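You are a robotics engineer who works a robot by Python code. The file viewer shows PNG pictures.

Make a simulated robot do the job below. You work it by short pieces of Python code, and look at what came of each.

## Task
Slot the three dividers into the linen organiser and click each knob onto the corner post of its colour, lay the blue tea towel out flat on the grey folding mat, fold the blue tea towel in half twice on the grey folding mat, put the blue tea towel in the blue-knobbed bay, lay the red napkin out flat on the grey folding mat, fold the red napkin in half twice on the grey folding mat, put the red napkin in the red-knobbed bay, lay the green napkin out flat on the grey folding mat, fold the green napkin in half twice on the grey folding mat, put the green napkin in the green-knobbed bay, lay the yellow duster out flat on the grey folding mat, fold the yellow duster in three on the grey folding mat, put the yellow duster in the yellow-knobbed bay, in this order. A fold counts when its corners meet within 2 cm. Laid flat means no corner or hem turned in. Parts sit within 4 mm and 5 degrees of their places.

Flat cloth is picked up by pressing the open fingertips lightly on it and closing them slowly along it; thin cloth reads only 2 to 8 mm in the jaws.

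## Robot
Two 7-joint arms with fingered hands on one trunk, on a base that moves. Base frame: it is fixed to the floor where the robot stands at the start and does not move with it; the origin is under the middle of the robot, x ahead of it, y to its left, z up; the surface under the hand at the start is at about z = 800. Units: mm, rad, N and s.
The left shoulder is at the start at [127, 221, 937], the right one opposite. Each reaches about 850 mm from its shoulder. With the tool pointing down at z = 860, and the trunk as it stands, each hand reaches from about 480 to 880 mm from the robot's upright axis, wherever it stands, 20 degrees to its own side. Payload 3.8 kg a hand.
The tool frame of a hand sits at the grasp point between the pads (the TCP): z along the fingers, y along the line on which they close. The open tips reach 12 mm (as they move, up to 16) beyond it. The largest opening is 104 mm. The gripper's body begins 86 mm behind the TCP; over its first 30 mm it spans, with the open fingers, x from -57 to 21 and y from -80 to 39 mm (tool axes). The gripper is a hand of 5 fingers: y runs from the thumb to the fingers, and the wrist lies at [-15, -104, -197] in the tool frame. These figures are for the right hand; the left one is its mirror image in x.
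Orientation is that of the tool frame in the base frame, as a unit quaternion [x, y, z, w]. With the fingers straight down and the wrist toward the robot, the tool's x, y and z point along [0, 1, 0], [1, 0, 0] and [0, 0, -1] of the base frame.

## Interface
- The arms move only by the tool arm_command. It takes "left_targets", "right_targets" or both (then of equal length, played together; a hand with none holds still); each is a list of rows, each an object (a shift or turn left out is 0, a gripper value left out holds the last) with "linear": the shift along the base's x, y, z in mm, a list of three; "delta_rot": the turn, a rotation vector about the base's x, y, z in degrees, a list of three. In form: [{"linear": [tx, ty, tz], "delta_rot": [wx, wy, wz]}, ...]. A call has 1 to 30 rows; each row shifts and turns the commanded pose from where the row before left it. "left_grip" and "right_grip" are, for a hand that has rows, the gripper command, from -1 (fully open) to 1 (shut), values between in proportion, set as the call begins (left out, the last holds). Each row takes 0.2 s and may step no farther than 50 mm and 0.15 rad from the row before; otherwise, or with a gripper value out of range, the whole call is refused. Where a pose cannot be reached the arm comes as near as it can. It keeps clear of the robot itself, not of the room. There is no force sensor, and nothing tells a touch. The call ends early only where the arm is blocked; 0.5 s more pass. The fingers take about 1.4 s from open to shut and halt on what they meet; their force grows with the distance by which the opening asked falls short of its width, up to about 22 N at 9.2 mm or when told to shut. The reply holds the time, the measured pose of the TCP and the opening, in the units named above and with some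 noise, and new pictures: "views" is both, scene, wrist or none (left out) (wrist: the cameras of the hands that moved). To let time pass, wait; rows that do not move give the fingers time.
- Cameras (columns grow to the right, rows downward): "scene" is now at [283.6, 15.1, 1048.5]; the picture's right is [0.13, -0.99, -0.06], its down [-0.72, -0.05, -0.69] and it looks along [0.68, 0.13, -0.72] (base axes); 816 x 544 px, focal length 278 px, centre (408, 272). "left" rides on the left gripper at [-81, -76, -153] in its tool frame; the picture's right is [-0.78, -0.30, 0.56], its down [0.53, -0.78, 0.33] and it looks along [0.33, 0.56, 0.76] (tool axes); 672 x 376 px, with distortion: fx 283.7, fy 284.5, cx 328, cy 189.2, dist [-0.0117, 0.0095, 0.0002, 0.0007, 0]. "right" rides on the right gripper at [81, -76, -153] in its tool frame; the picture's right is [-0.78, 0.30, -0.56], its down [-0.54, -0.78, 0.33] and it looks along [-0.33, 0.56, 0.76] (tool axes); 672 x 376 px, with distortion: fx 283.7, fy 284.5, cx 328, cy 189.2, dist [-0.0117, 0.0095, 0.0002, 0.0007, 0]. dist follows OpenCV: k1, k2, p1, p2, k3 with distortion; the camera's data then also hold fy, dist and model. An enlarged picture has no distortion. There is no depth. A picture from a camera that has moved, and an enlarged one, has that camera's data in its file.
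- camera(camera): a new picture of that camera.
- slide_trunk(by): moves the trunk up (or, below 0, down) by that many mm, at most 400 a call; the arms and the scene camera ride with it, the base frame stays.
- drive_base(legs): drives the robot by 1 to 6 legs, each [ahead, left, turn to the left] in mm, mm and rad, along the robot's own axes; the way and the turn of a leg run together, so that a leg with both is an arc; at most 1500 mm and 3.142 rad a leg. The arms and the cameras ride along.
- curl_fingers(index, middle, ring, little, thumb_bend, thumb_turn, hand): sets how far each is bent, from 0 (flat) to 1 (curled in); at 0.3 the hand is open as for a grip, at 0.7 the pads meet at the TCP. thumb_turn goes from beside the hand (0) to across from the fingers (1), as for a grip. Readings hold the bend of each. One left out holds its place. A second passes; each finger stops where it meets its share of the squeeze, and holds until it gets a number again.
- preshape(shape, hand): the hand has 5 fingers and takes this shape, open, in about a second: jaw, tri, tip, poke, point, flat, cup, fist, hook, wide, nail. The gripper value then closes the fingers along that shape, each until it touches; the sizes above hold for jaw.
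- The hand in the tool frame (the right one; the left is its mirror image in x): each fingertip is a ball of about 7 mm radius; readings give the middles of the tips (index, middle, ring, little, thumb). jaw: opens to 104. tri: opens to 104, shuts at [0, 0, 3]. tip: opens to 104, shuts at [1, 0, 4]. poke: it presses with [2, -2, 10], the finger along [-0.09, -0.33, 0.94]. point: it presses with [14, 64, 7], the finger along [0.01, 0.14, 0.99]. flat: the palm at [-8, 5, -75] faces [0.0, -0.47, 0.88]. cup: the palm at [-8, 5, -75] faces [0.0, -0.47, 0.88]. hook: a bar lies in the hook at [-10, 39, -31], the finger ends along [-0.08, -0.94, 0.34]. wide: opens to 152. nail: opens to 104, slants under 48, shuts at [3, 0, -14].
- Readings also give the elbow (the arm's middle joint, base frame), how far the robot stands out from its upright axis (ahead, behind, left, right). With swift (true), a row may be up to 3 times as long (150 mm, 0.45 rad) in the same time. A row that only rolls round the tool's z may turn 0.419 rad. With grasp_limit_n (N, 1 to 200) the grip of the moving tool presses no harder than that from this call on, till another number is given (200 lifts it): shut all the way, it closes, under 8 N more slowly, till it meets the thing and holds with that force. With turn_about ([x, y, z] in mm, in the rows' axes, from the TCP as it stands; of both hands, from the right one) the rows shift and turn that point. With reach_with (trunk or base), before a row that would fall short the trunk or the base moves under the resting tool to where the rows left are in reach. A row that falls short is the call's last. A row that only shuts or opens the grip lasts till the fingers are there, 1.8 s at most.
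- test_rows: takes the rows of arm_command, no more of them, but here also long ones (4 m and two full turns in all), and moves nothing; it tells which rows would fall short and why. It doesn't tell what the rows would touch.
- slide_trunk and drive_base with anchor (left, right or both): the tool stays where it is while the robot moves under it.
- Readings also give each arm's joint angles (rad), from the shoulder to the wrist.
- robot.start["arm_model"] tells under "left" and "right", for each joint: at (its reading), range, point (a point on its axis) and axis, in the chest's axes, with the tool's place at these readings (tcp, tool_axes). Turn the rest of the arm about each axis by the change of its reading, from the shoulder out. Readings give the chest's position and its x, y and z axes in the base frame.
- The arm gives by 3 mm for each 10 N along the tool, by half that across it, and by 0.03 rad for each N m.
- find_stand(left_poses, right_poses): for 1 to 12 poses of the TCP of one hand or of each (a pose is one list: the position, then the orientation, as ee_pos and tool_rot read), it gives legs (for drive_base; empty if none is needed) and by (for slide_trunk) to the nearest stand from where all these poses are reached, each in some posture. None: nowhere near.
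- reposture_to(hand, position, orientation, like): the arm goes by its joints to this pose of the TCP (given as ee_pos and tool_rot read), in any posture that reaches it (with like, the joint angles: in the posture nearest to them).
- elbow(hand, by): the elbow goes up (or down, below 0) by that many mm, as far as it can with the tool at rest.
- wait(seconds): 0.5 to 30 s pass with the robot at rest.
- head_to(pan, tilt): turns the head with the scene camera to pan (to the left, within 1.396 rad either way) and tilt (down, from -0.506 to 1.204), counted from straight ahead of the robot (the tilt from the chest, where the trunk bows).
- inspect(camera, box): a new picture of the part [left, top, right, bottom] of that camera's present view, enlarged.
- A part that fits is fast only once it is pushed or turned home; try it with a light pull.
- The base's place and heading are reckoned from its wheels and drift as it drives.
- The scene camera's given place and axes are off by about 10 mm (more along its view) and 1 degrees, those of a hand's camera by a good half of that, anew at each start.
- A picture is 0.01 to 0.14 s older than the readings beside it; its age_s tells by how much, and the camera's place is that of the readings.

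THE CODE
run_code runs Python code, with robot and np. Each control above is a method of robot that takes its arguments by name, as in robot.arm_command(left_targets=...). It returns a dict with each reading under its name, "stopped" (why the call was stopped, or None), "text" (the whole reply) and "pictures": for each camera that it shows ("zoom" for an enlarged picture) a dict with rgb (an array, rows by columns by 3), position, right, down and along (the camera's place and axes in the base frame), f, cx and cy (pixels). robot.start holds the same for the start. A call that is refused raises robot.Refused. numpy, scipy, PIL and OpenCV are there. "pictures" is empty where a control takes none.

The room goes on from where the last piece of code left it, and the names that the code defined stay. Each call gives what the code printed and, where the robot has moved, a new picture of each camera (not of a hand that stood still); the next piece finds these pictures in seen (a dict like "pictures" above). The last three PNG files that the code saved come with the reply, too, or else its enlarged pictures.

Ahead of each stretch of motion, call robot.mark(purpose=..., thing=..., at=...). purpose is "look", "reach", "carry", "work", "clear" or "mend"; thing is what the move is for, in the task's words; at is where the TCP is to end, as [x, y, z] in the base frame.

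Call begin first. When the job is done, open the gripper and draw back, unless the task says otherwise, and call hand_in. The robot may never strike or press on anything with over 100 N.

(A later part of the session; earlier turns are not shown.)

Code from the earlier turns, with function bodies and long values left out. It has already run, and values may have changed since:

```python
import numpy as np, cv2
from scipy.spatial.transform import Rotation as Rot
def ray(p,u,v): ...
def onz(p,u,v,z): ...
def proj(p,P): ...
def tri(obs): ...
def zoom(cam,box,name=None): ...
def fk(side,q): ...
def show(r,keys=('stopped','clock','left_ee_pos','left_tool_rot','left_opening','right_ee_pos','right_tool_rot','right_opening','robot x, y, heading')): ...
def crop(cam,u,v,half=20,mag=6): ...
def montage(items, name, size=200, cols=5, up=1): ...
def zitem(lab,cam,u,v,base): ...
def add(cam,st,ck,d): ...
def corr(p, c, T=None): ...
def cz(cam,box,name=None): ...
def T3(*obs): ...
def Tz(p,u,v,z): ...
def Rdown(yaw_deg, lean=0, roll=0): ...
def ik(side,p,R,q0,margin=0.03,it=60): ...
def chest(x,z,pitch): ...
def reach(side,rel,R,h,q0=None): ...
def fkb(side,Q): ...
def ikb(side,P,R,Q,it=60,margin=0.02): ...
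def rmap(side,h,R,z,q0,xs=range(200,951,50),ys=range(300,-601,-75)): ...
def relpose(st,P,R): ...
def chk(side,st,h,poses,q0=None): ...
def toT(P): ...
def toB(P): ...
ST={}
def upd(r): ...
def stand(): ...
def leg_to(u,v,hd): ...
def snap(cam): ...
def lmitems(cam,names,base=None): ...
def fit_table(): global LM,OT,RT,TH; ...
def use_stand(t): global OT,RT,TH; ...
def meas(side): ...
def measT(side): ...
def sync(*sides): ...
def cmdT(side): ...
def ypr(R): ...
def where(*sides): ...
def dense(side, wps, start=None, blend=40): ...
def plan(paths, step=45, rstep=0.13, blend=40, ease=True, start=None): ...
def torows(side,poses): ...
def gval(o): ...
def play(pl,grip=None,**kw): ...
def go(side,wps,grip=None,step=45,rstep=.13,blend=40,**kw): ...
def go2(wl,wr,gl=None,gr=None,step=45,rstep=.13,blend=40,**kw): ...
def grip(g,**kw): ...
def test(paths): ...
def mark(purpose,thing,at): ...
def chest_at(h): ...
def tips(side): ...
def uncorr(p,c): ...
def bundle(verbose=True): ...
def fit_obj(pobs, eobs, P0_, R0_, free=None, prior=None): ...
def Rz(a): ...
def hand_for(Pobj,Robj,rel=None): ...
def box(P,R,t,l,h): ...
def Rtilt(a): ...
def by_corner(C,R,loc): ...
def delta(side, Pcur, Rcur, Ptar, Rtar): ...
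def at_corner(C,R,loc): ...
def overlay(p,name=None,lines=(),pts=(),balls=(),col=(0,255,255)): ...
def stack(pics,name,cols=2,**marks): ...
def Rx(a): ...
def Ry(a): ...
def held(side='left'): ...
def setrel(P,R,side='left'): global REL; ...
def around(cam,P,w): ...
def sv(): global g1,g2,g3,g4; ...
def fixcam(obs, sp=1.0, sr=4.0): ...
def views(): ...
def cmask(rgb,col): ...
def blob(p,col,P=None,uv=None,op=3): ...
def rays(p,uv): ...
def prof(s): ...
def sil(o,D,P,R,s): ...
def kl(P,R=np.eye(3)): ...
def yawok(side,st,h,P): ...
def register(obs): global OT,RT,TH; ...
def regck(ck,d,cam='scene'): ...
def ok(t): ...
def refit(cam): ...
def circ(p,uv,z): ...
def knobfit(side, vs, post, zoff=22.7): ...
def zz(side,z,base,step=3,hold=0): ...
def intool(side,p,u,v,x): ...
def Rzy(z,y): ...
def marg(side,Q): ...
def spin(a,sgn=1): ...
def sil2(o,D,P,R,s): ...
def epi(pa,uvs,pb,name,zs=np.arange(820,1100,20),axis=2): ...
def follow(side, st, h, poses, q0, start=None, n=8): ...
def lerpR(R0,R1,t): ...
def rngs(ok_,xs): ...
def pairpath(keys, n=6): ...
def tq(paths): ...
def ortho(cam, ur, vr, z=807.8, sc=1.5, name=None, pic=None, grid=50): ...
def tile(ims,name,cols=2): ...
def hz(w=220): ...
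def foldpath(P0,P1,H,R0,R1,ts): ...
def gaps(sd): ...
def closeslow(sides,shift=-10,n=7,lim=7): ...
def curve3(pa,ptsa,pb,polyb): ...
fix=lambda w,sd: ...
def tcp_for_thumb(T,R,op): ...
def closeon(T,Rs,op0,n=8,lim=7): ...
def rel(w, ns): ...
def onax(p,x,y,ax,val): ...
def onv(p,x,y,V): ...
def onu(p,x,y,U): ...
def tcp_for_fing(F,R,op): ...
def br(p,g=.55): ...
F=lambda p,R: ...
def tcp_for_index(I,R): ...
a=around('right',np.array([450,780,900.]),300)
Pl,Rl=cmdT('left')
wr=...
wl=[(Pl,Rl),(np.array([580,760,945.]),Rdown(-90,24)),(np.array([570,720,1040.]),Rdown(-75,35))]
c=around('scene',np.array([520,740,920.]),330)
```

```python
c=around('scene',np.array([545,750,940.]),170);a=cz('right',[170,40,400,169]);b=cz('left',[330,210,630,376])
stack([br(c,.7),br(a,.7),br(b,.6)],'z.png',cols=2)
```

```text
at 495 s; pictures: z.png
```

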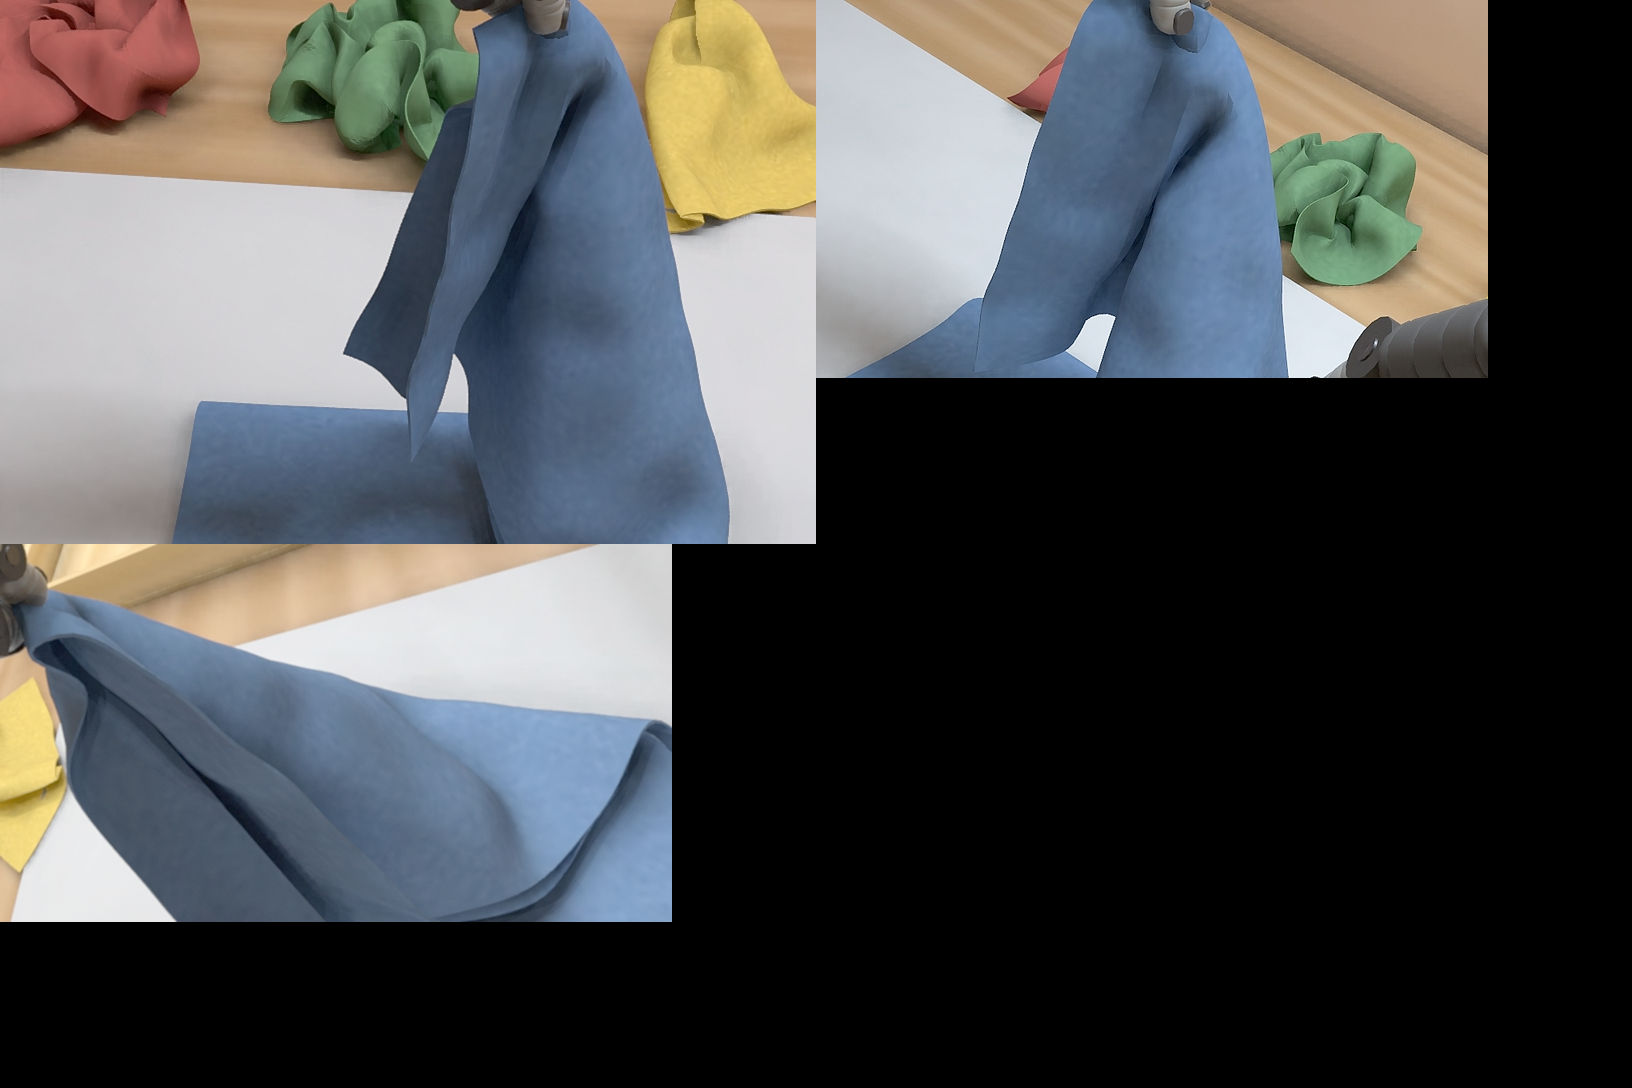

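```python
print('A corner',T3((c,413,462),(a,159,372)))
print('A edge');EA=curve3(a,[(268,5),(232,120),(200,210),(168,295),(160,360)],c,np.array([(473,30),(478,90),(452,200),(440,270),(420,345),(407,400),(413,462)],float))
print('A hem');curve3(a,[(210,366),(250,348),(272,318),(298,316)],c,np.array([(413,462),(440,405),(454,352),(468,375),(470,430)],float))
print('B edge');EB=curve3(b,[(83,140),(70,200),(72,245),(120,305),(176,374)],c,np.array([(470,108),(447,113),(415,190),(375,290),(343,353)],float))
for u in (540,560,580,600,620): print(np.round(onu(c,343,353,u),1),np.round(onu(c,406,399,u),1))
```

```text
A corner (array([494.78, 742.78, 888.16]), [1.2, 1.2])
A edge
(268, 5) [  0. 475.  58.] [ 541.4  736.  1035. ]
(232, 120) [  0. 456. 182.] [528.1 737.9 996.2]
(200, 210) [  0. 437. 282.] [516.  741.1 961.4]
(168, 295) [  0. 410. 386.] [504.  746.9 921.7]
(160, 360) [  0. 412. 457.] [495.4 743.5 892.5]
A hem
(210, 366) [  0. 424. 438.] [519.2 738.5 877.3]
(250, 348) [  0. 442. 398.] [538.  732.3 881.4]
(272, 318) [  0. 453. 354.] [548.2 729.2 896.5]
(298, 316) [  3. 454. 352.] [564.1 728.3 886.2]
B edge
(83, 140) [  4. 469. 108.] [ 545.6  734.6 1018.1]
(70, 200) [  1. 470. 108.] [567.5 733.6 999.6]
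(72, 245) [  0. 446. 116.] [571.5 742.  991.7]
(120, 305) [  0. 423. 171.] [567.8 748.2 970.2]
(176, 374) [  0. 398. 232.] [563.6 755.2 944.7]
[540.  773.3 901. ] [540.  746.6 877.3]
[560.  774.  881.6] [560.  745.8 856.7]
[580.  774.6 862.1] [580. 745. 836.]
[600.  775.3 842.7] [600.  744.3 815.3]
[620.  775.9 823.2] [620.  743.5 794.6]
at 495 s; pictures: none, as the robot has not moved
```

```python
def Raim(az,el,tw=0):
    # fingers point along azimuth az (deg, left +), el below the horizontal; index side down (right hand); tw about tool z
    a,e=np.radians([az,el]);z=np.array([np.cos(a)*np.cos(e),np.sin(a)*np.cos(e),-np.sin(e)]);y=np.array([-np.sin(a),np.cos(a),0]);x=np.cross(y,z)
    return np.stack([x,y,z],1)@Rot.from_euler('z',tw,degrees=True).as_matrix()
Pg=np.array([535,745,925.])
for st in [(-3,743),(-90,743),(-90,850),(-90,930),(-150,850)]:
  for az,el in [(-30,25),(-45,25),(-60,25),(-45,45)]:
    R=Raim(az,el);w=[(np.array([430,680,1000.]),Rdown(70,0,-20)),(Pg-70*R[:,2],R),(Pg,R)]
    print(st,az,el,tq({'right':rel(w,st)})[:110])
```

```text
(-3, 743) -30 25 every row is in reach
(-3, 743) -45 25 every row is in reach
(-3, 743) -60 25 every row is in reach
(-3, 743) -45 45 every row is in reach
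(-90, 743) -30 25 every row is in reach
(-90, 743) -45 25 every row is in reach
(-90, 743) -60 25 every row is in reach
(-90, 743) -45 45 every row is in reach
(-90, 850) -30 25 every row is in reach
(-90, 850) -45 25 every row is in reach
(-90, 850) -60 25 every row is in reach
(-90, 850) -45 45 every row is in reach
(-90, 930) -30 25 every row is in reach
(-90, 930) -45 25 every row is in reach
(-90, 930) -60 25 every row is in reach
(-90, 930) -45 45 every row is in reach
(-150, 850) -30 25 every row is in reach
(-150, 850) -45 25 every row is in reach
(-150, 850) -60 25 right hand would fall short: row 3 (row 3: the arm would meet the other arm; short by 13.0 mm and 0.0 rad; the
(-150, 850) -45 45 every row is in reach
at 495 s; pictures: scene
```

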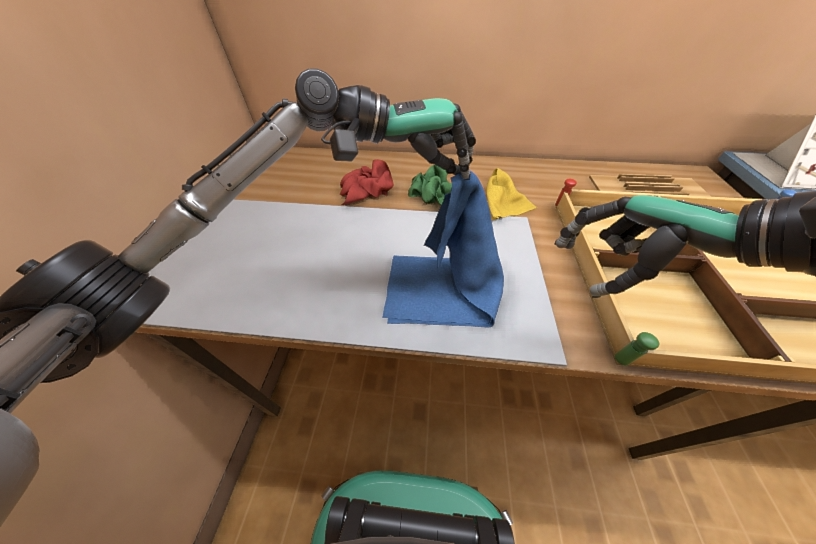

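```python
Rg=Raim(-50,22);Pg=np.array([533,742,922.]);Pp=Pg-65*Rg[:,2]
print('cam',Pp+Rg@[81,-76,-153],Pg+Rg@[81,-76,-153])
Pl,Rl=cmdT('left')
wr=[(np.array([400,690,1000.]),Rdown(70,-5,-20)),(np.array([430,800,975.]),lerpR(Rdown(70,-5,-20),Rg,.7)),(Pp,Rg)]
wl=[(Pl,Rl),(np.array([570,717,1048.]),Rdown(-66,35)),(np.array([570,715,1053.]),Rdown(-60,35))]
print(tq({'left':wl,'right':wr}))
mark('mend','blue tea towel',Pp)
r=go2(wl,wr,gr=85,step=35,blend=30)
print(gaps('left'),np.round(toT(tips('right')),1))
c=around('scene',np.array([535,750,930.]),170);a=around('right',np.array([535,745,925.]),300)
stack([br(c,.7),br(a,.7)],'z.png',cols=2)
```

```text
cam [325.35 871.23 928.56] [364.09 825.06 904.21]
every row is in reach
[13.2  9.6] [[ 533.9  818.7  935.4]
 [ 539.6  814.7  951.5]
 [ 463.4  815.7  988.8]
 [ 461.9  816.  1001.5]
 [ 458.5  752.1  944.2]]
at 500 s; pictures: scene, right, left, z.png
```

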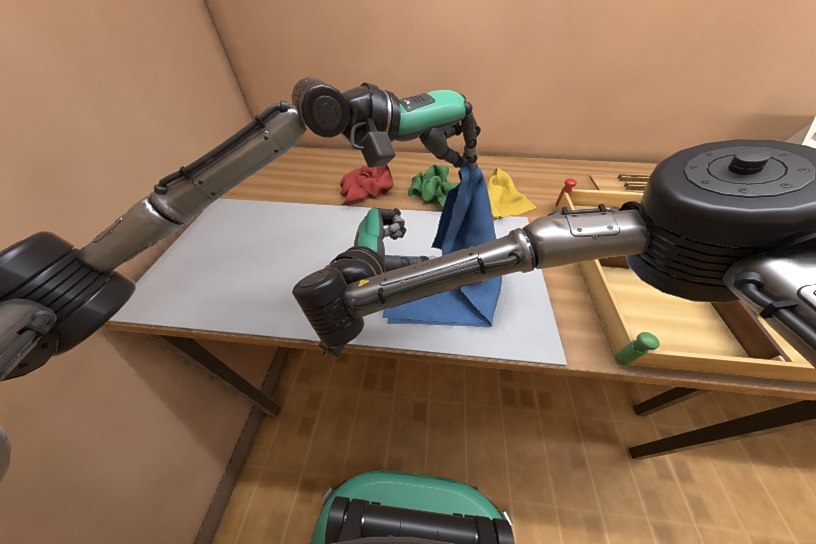

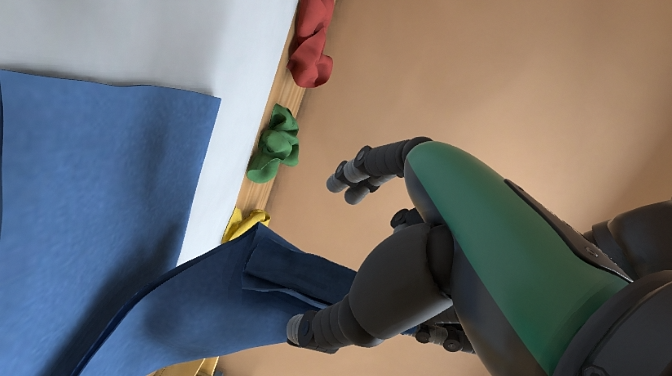

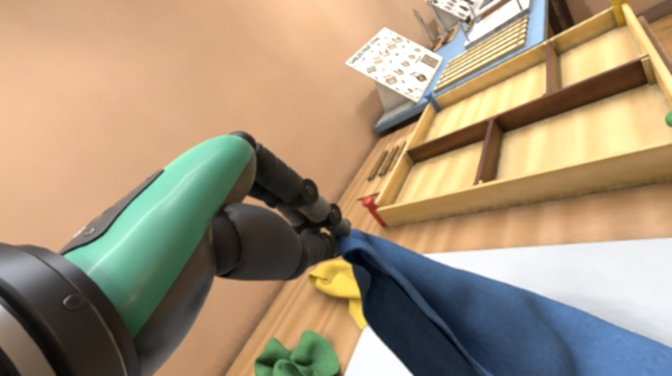

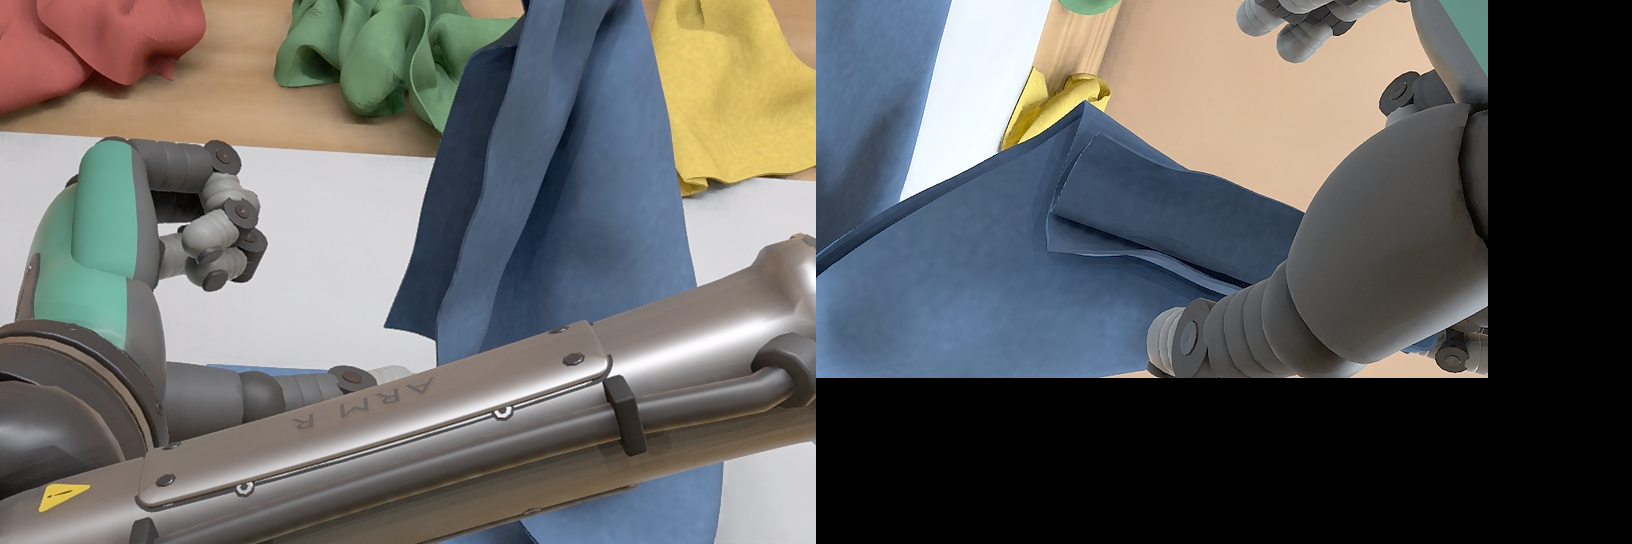

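```python
print('B corner',T3((c,384,327),(a,271,100)))
print('B edge');curve3(a,[(330,142),(375,170),(430,184),(485,210)],c,np.array([(384,327),(408,268),(425,200),(445,120),(468,55)],float))
print('A edge');curve3(a,[(231,251),(270,254),(310,256),(370,278),(425,297)],c,np.array([(522,20),(510,100),(484,190),(452,270),(437,330),(438,360),(443,400),(448,430)],float))
print('B hem');curve3(a,[(265,120),(255,145),(245,180),(238,205)],c,np.array([(384,327),(410,330),(437,340),(470,352)],float))
a2=around('right',np.array([535,745,915.]),140);stack([br(a2,.5)],'z.png',cols=1)
```

```text
B corner (array([549.39, 760.03, 888.4 ]), [1.5, 1.5])
B edge
(330, 142) [  0. 407. 270.] [553.3 751.7 915.5]
(375, 170) [  0. 415. 240.] [548.6 749.9 935.8]
(430, 184) [  0. 433. 167.] [562.8 745.2 959.7]
(485, 210) [  0. 450. 106.] [565.  741.6 985.4]
A edge
(231, 251) [  0. 443. 402.] [496.9 734.6 901.2]
(270, 254) [  0. 440. 377.] [499.1 736.9 912.8]
(310, 256) [  0. 438. 348.] [502.3 739.  924.7]
(370, 278) [  0. 443. 308.] [502.2 739.1 945.2]
(425, 297) [  0. 457. 257.] [507.1 735.9 965. ]
B hem
(265, 120) [  0. 395. 328.] [546.1 754.5 890. ]
(255, 145) [  0. 419. 333.] [544.1 744.4 889.9]
(245, 180) [  0. 448. 344.] [537.7 732.8 891.5]
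(238, 205) [  0. 467. 351.] [533.  725.1 892.9]
at 500 s; pictures: z.png
```

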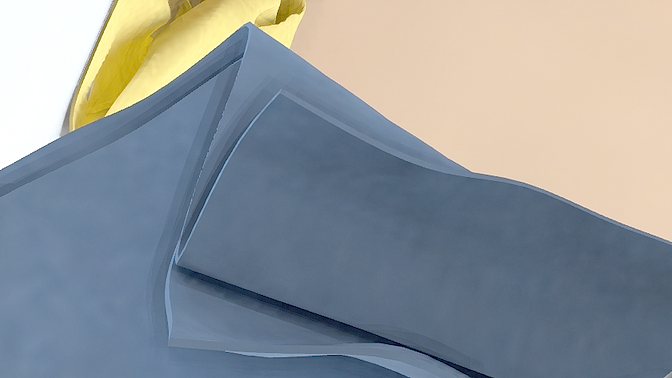

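```python
print('B corner',T3((c,384,327),(a2,281,92)))
print('B edge');curve3(a2,[(350,133),(440,170),(540,186),(660,240)],c,np.array([(384,327),(408,268),(425,200),(445,120),(468,55)],float))
print('B hem');curve3(a2,[(250,125),(220,175),(195,225),(177,263)],c,np.array([(384,327),(410,330),(437,340),(470,352),(500,362)],float))
print('A corner');curve3(a2,[(170,347),(260,355),(370,347)],c,np.array([(484,190),(452,270),(437,330),(438,360),(443,400),(448,430)],float))
print('hem turn',[np.round(onv(a2,249,23,v),1) for v in (700,715,730)],[np.round(onv(a2,168,270,v),1) for v in (710,720,730)])
```

```text
B corner (array([535.96, 758.6 , 899.79]), [0.5, 0.5])
B edge
(350, 133) [  0. 392. 307.] [534.3 756.5 912.9]
(440, 170) [  0. 409. 262.] [542.5 751.3 929.4]
(540, 186) [  0. 425. 200.] [557.2 747.3 948.2]
(660, 240) [  0. 440. 140.] [560.6 743.9 973.7]
B hem
(250, 125) [  0. 411. 330.] [539.5 748.  895.9]
(220, 175) [  0. 435. 339.] [537.2 738.3 894.2]
(195, 225) [  0. 458. 348.] [534.3 729.1 893.3]
(177, 263) [  0. 474. 353.] [532.  722.5 893. ]
A corner
(170, 347) [  0. 443. 401.] [497.  734.7 901.6]
(260, 355) [  0. 440. 375.] [498.8 737.2 914. ]
(370, 347) [  0. 437. 332.] [506.1 739.7 928.8]
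hem turn [array([670.3, 700. , 868.2]), array([640.6, 715. , 873.1]), array([610.9, 730. , 878.1])] [array([545.9, 710. , 889.5]), array([532.6, 720. , 891.7]), array([519.3, 730. , 893.9])]
at 500 s; pictures: none, as the robot has not moved
```

```python
Rg=Raim(-57,22);Pg=np.array([521.3,740.3,923.3])
w=[(Pg-30*Rg[:,2],Rg),(Pg,Rg)];print(tq({'right':w}))
mark('mend','blue tea towel',Pg)
r=go('right',w,grip=72,step=18,blend=10)
a0=around('right',Pg,220);print(np.round(toT(tips('right')),1))
r=grip({'right':22},grasp_limit_n=7)
a1=around('right',Pg,160);print(np.round(toT(tips('right')),1))
c=around('scene',np.array([535,750,930.]),170)
stack([br(a0,.55),br(a1,.55),br(c,.7),br(snap('left'),.6)],'z.png',cols=2)
```

```text
every row is in reach
[[557.8 763.1 913.4]
 [560.2 757.9 931.4]
 [492.6 771.7 968.1]
 [490.5 772.3 980.4]
 [485.4 713.3 922.9]]
[[531.8 747.6 915.9]
 [535.4 742.  931.6]
 [489.7 774.3 969.1]
 [488.5 775.8 982.6]
 [509.6 730.2 924.2]]
at 504 s; pictures: scene, right, z.png
```

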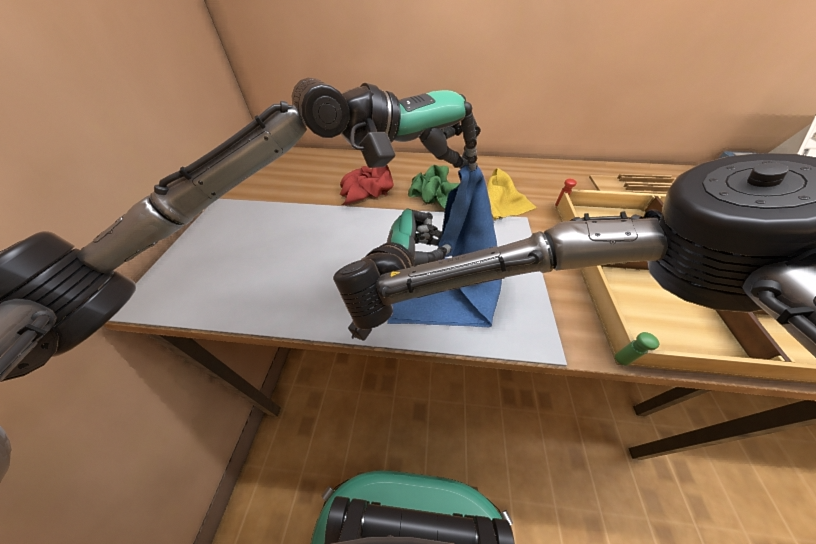

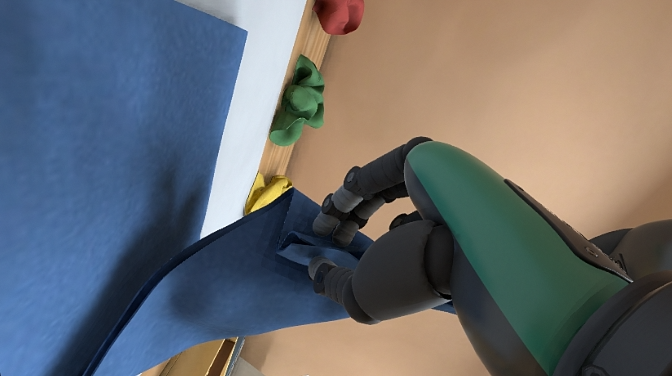

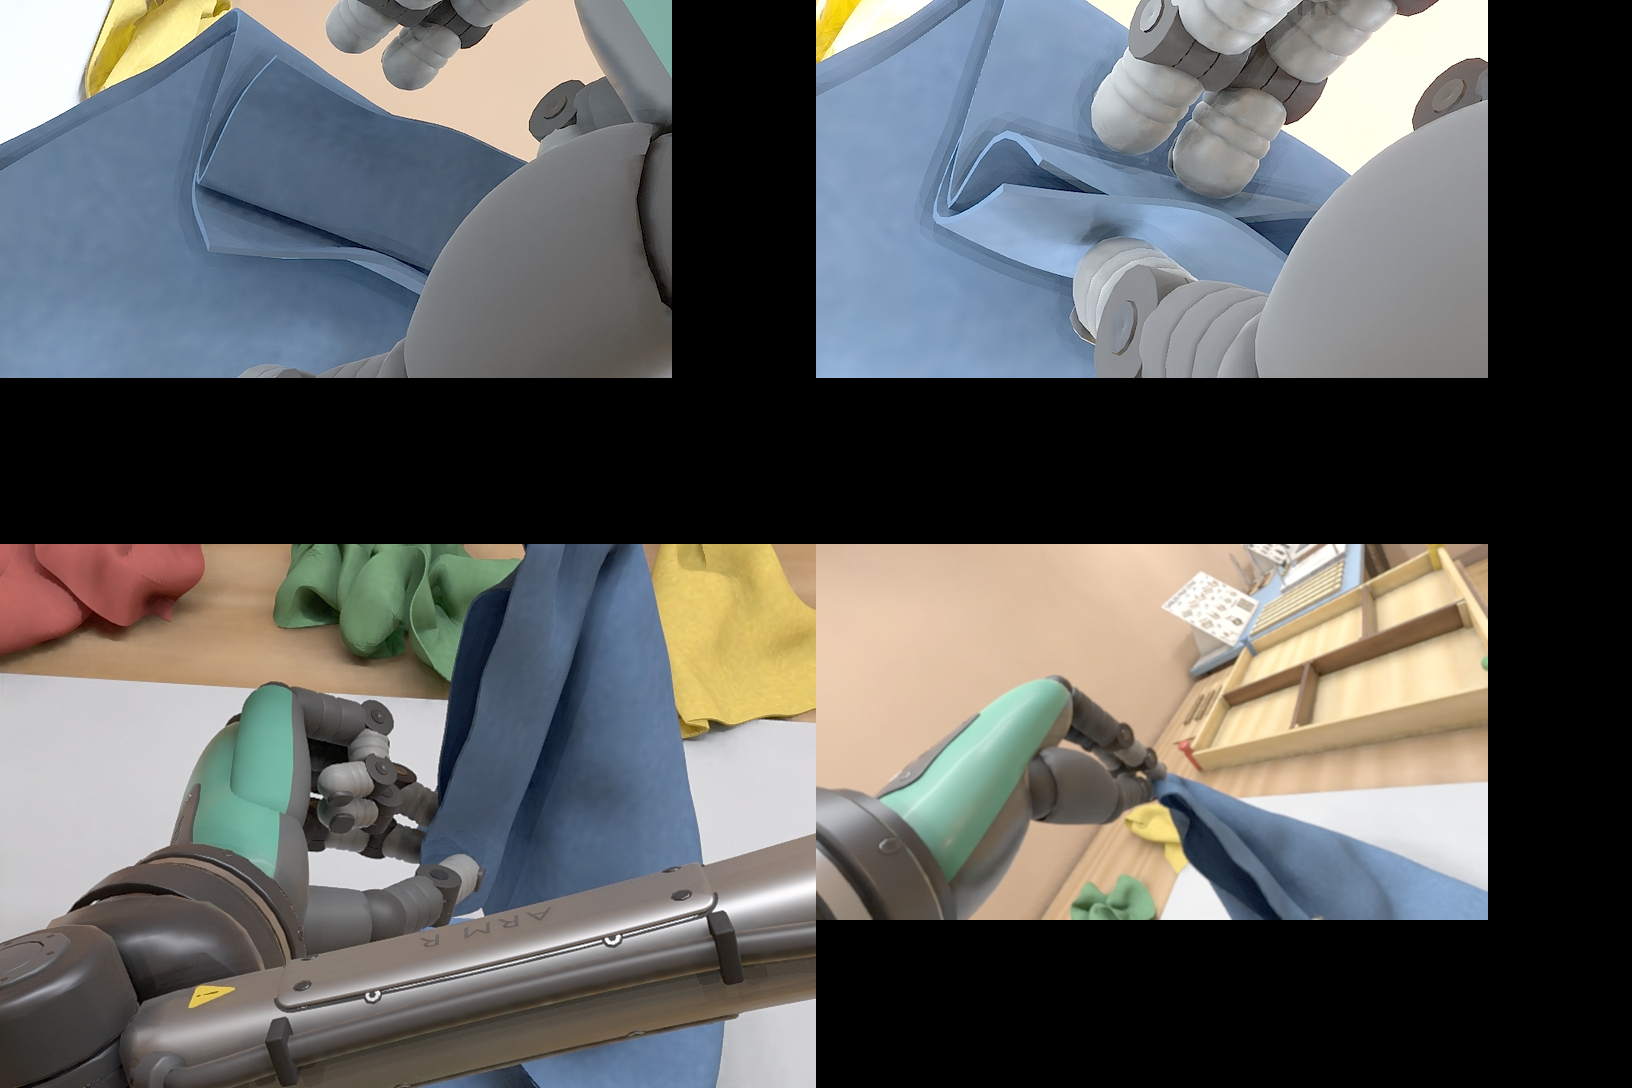

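```python
P0,R0=cmdT('right')
r=play({'right':[(P0+R0[:,2]*d,R0) for d in (2,3,3,3)]},{'right':0},grasp_limit_n=12)
print(gaps('right'),np.round(toT(tips('right')),1))
a1=around('right',Pg,140);c=around('scene',np.array([525,740,925.]),80)
stack([br(a1,.55),br(c,.7)],'z.png',cols=2)
```

```text
[16.7 16.6] [[528.6 741.8 912.9]
 [529.8 735.8 929.3]
 [490.4 777.  968.3]
 [490.1 777.1 981.5]
 [516.7 732.4 919.8]]
at 506 s; pictures: scene, right, z.png
```

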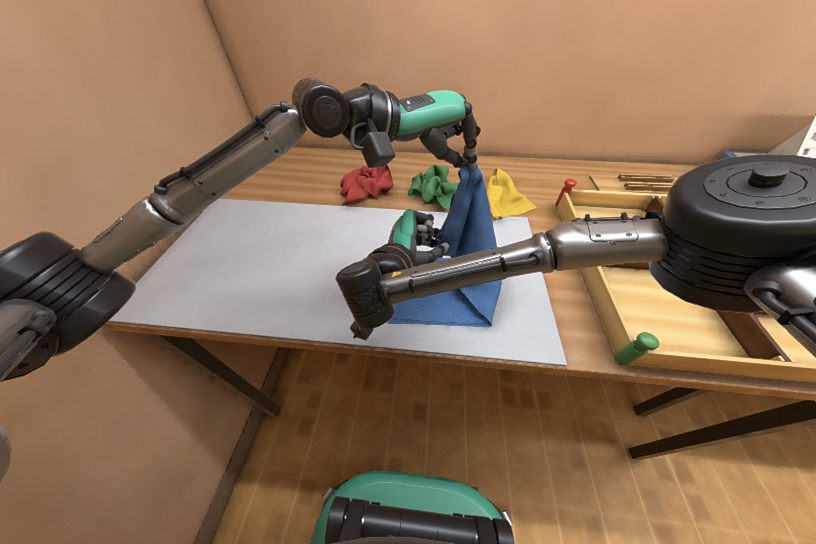

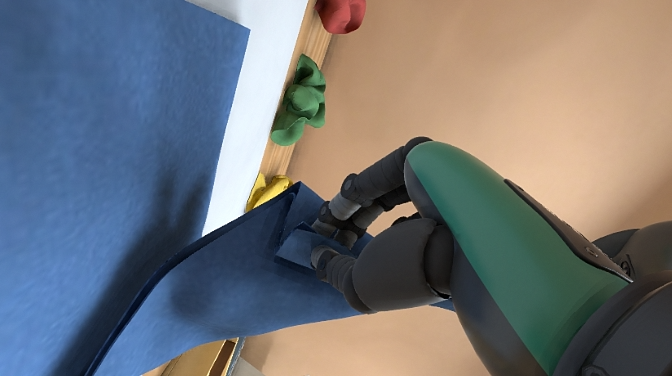

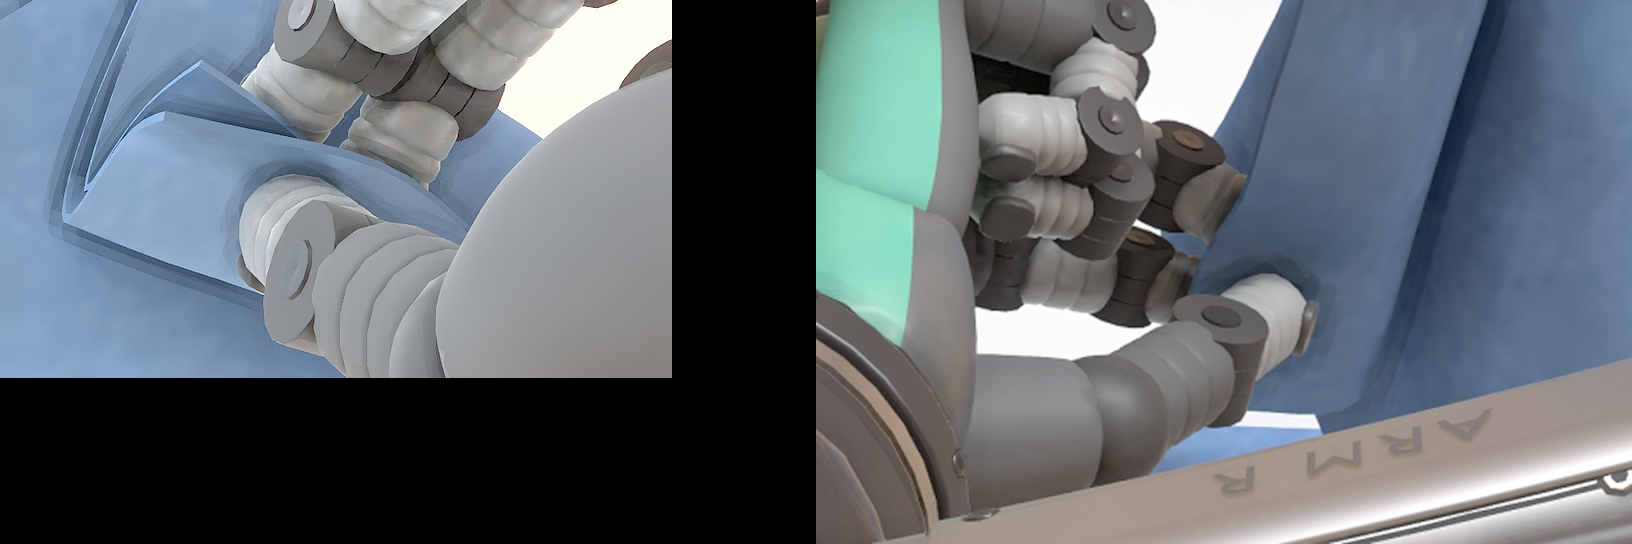

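```python
wl,wr=pairpath([([578,690,1045],Rdown(-80,30),[455,705,990],Rdown(80,-30,-35)),([582,625,1035],Rdown(-95,22),[443,625,1035],Rdown(90,-15,-8))],n=4)
print(tq({'left':wl,'right':wr}))
mark('mend','blue tea towel',wr[-1][0])
r=go2(wl,wr,step=25,rstep=.1,blend=15)
print(gaps('left'),gaps('right'))
c=around('scene',np.array([500,700,900.]),360)
stack([br(c,.7),br(snap('left'),.7),br(snap('right'),.7)],'z.png',cols=2)
```

```text
every row is in reach
[13.6  9.6] [15.  16.5]
at 510 s; pictures: scene, right, left, z.png
```

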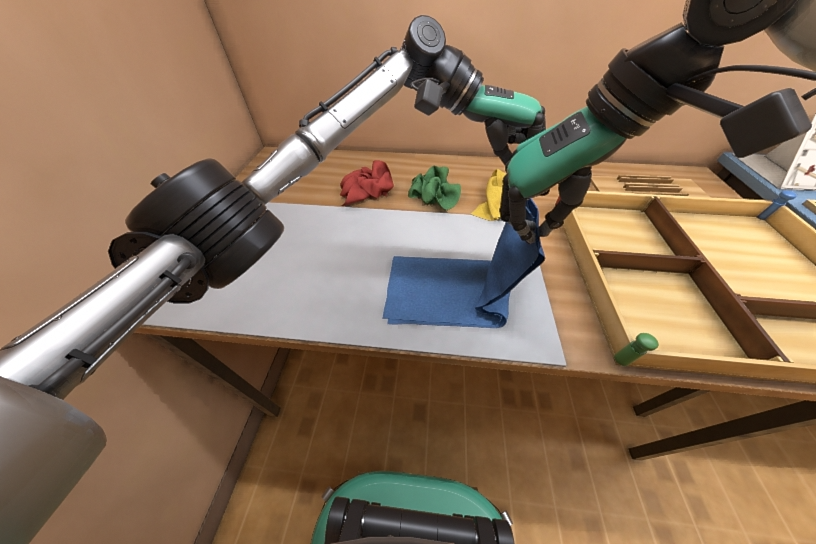

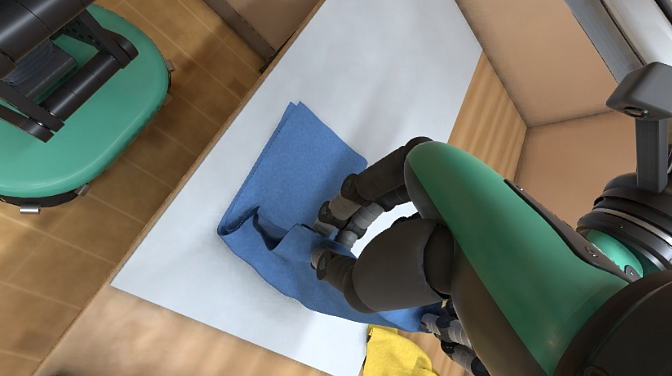

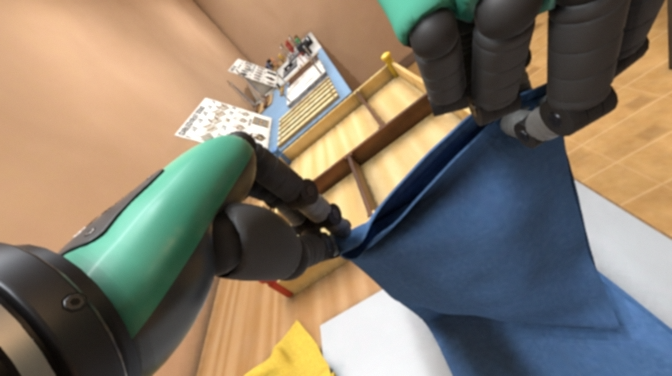

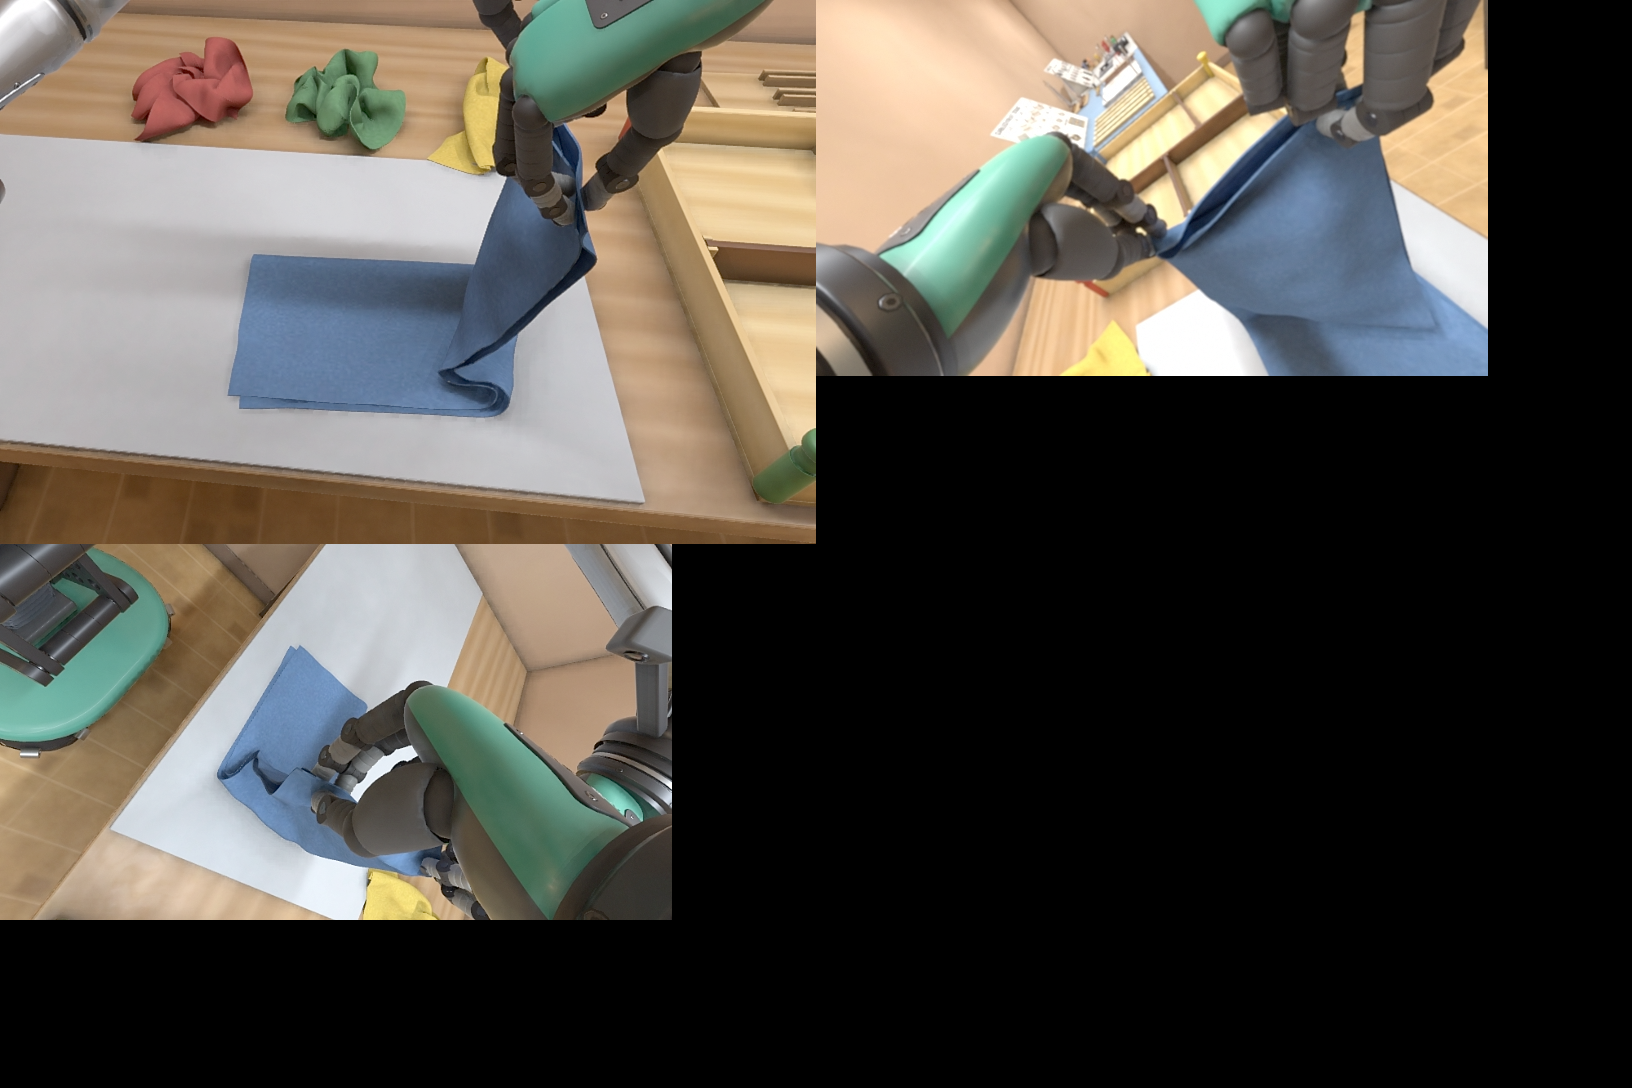

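```python
Rl=Rdown(-95,15);Rr=Rdown(90,-5,-8)
def both(v,z,Rl=Rl,Rr=Rr,ul=582,ur=443): return (np.array([ul,v,z],float),Rl),(np.array([ur,v,z],float),Rr)
W=[both(600,1078),both(570,1088),both(560,1068),both(583,1058)]
wl=[a for a,b in W];wr=[b for a,b in W]
print(tq({'left':wl,'right':wr}))
mark('mend','blue tea towel',wr[-1][0])
r=go2(wl,wr,step=22,rstep=.1,blend=12)
print(gaps('left'),gaps('right'))
c=around('scene',np.array([500,700,900.]),360)
stack([br(c,.7),br(snap('left'),.7),br(snap('right'),.7)],'z.png',cols=2)
im,raw,f=ortho('scene',(380,640),(520,880),sc=2.5,name='o1.png')
```

```text
every row is in reach
[13.9  9.6] [15.  16.5]
at 513 s; pictures: scene, right, left, z.png, o1.png
```

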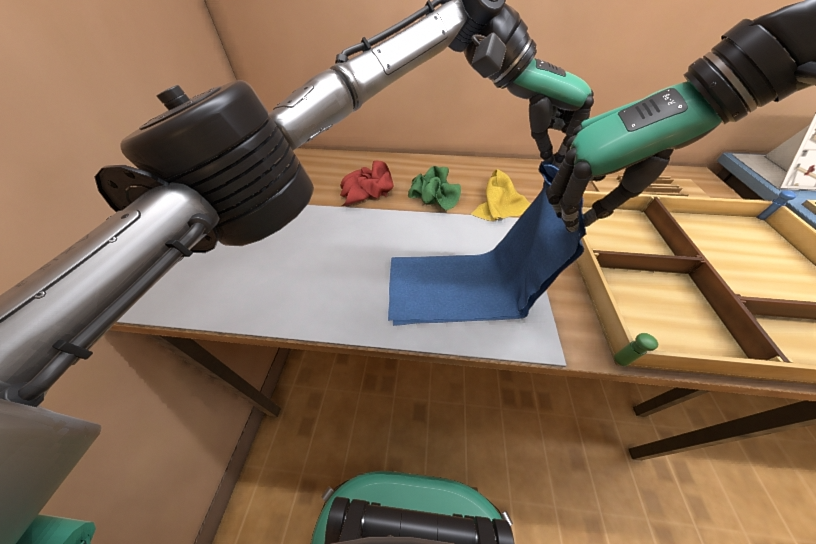

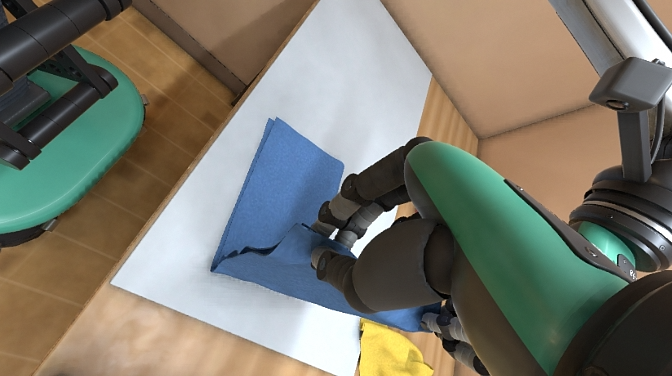

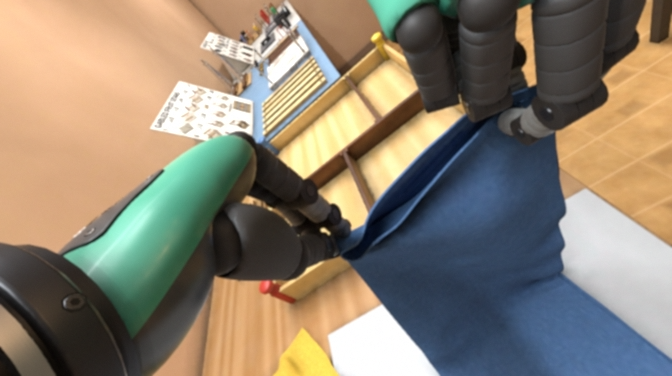

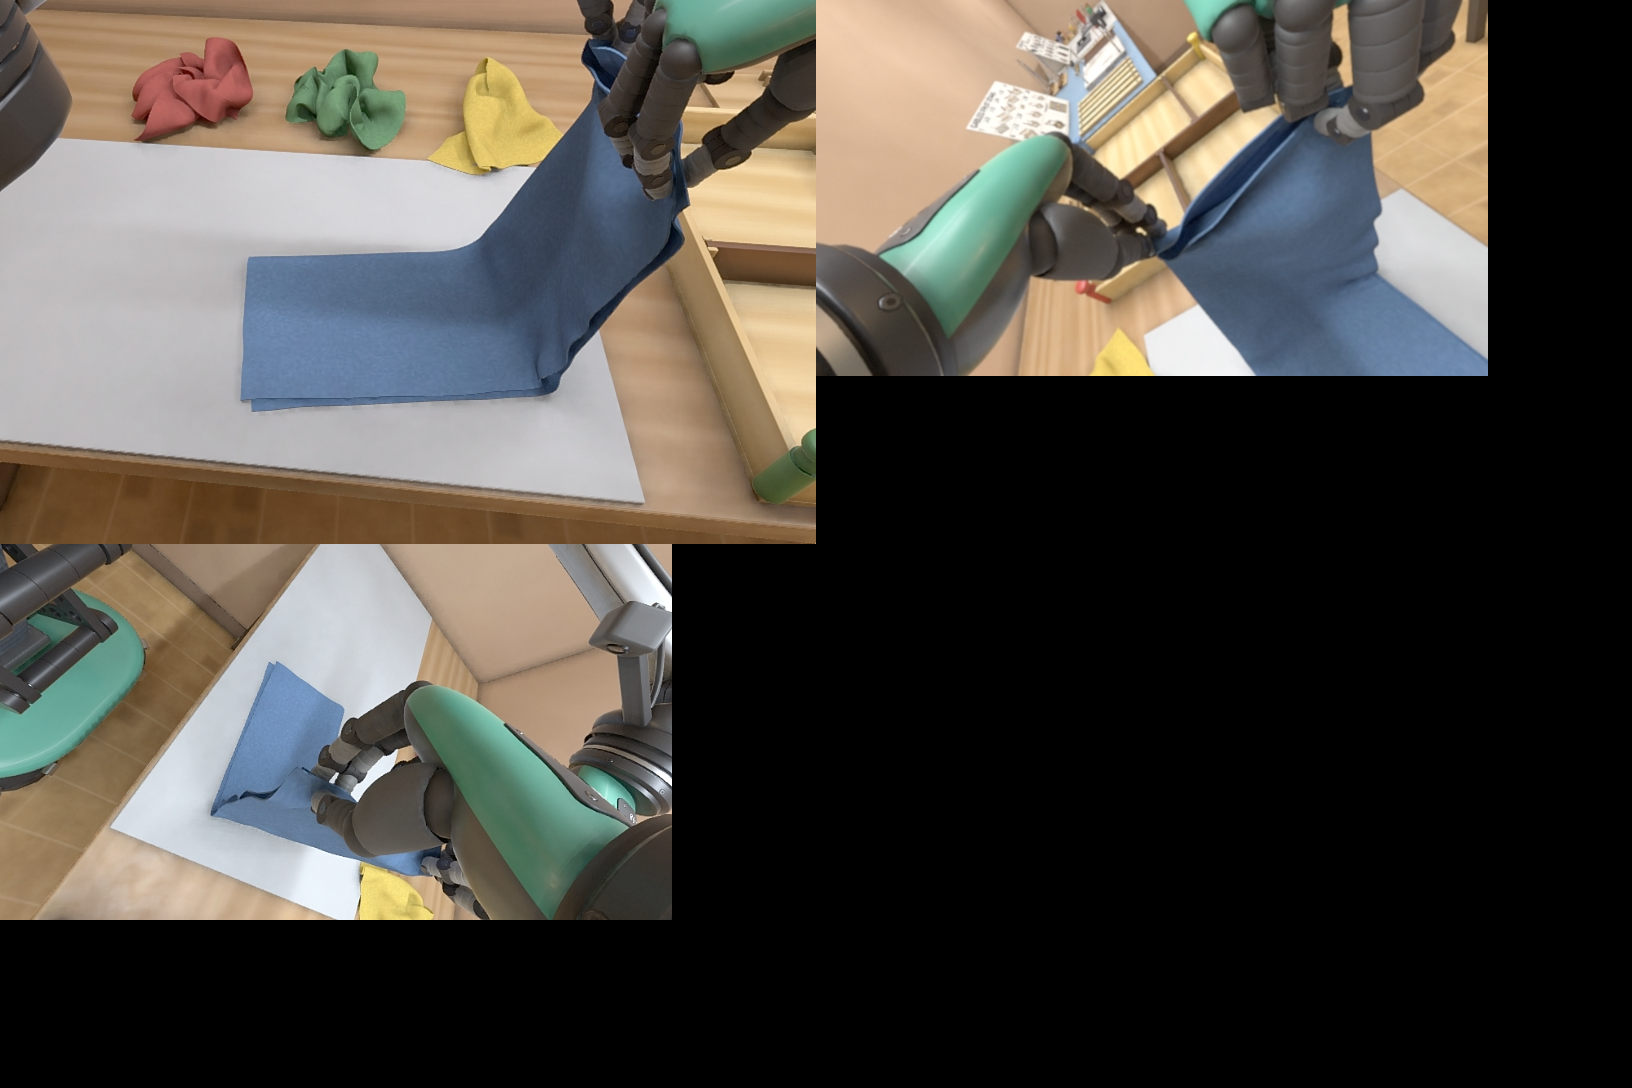

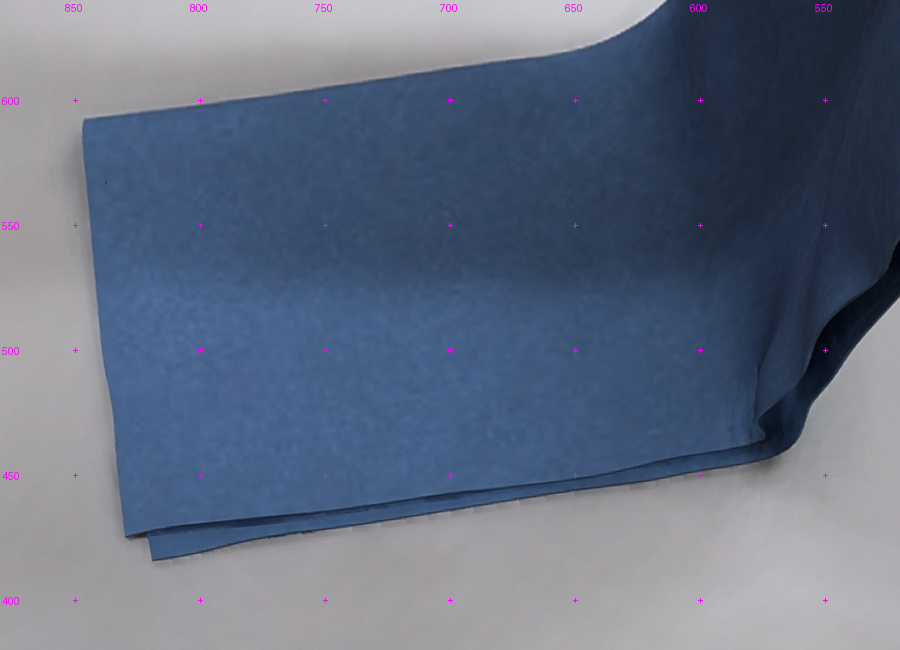

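```python
O=np.array([421,824.5,0]);es=np.array([.135,-.991,0]);ew=np.array([.991,.135,0])
def both(s,z,ll=22,lr=-15,wl_=165,wr_=22,ds=0):
    return (O+es*(s+ds)+ew*wl_+[0,0,z],Rdown(-88,ll)),(O+es*s+ew*wr_+[0,0,z],Rdown(97,lr,-6))
W=[both(246,1058,15,-5),both(200,1012,18,-10),both(125,937,22,-18)]
wl=[a for a,b in W];wr=[b for a,b in W]
print(tq({'left':wl,'right':wr}))
mark('work','blue tea towel',wr[-1][0])
r=go2(wl,wr,step=22,rstep=.1,blend=12)
print(gaps('left'),gaps('right'))
c=around('scene',np.array([500,700,860.]),300)
stack([br(c,.7),br(snap('left'),.7),br(snap('right'),.7)],'z.png',cols=2)
im,raw,f=ortho('scene',(380,660),(520,880),sc=2.5,name='o1.png')
```

```text
every row is in reach
[13.9  9.6] [15.  16.5]
at 516 s; pictures: scene, right, left, z.png, o1.png
```

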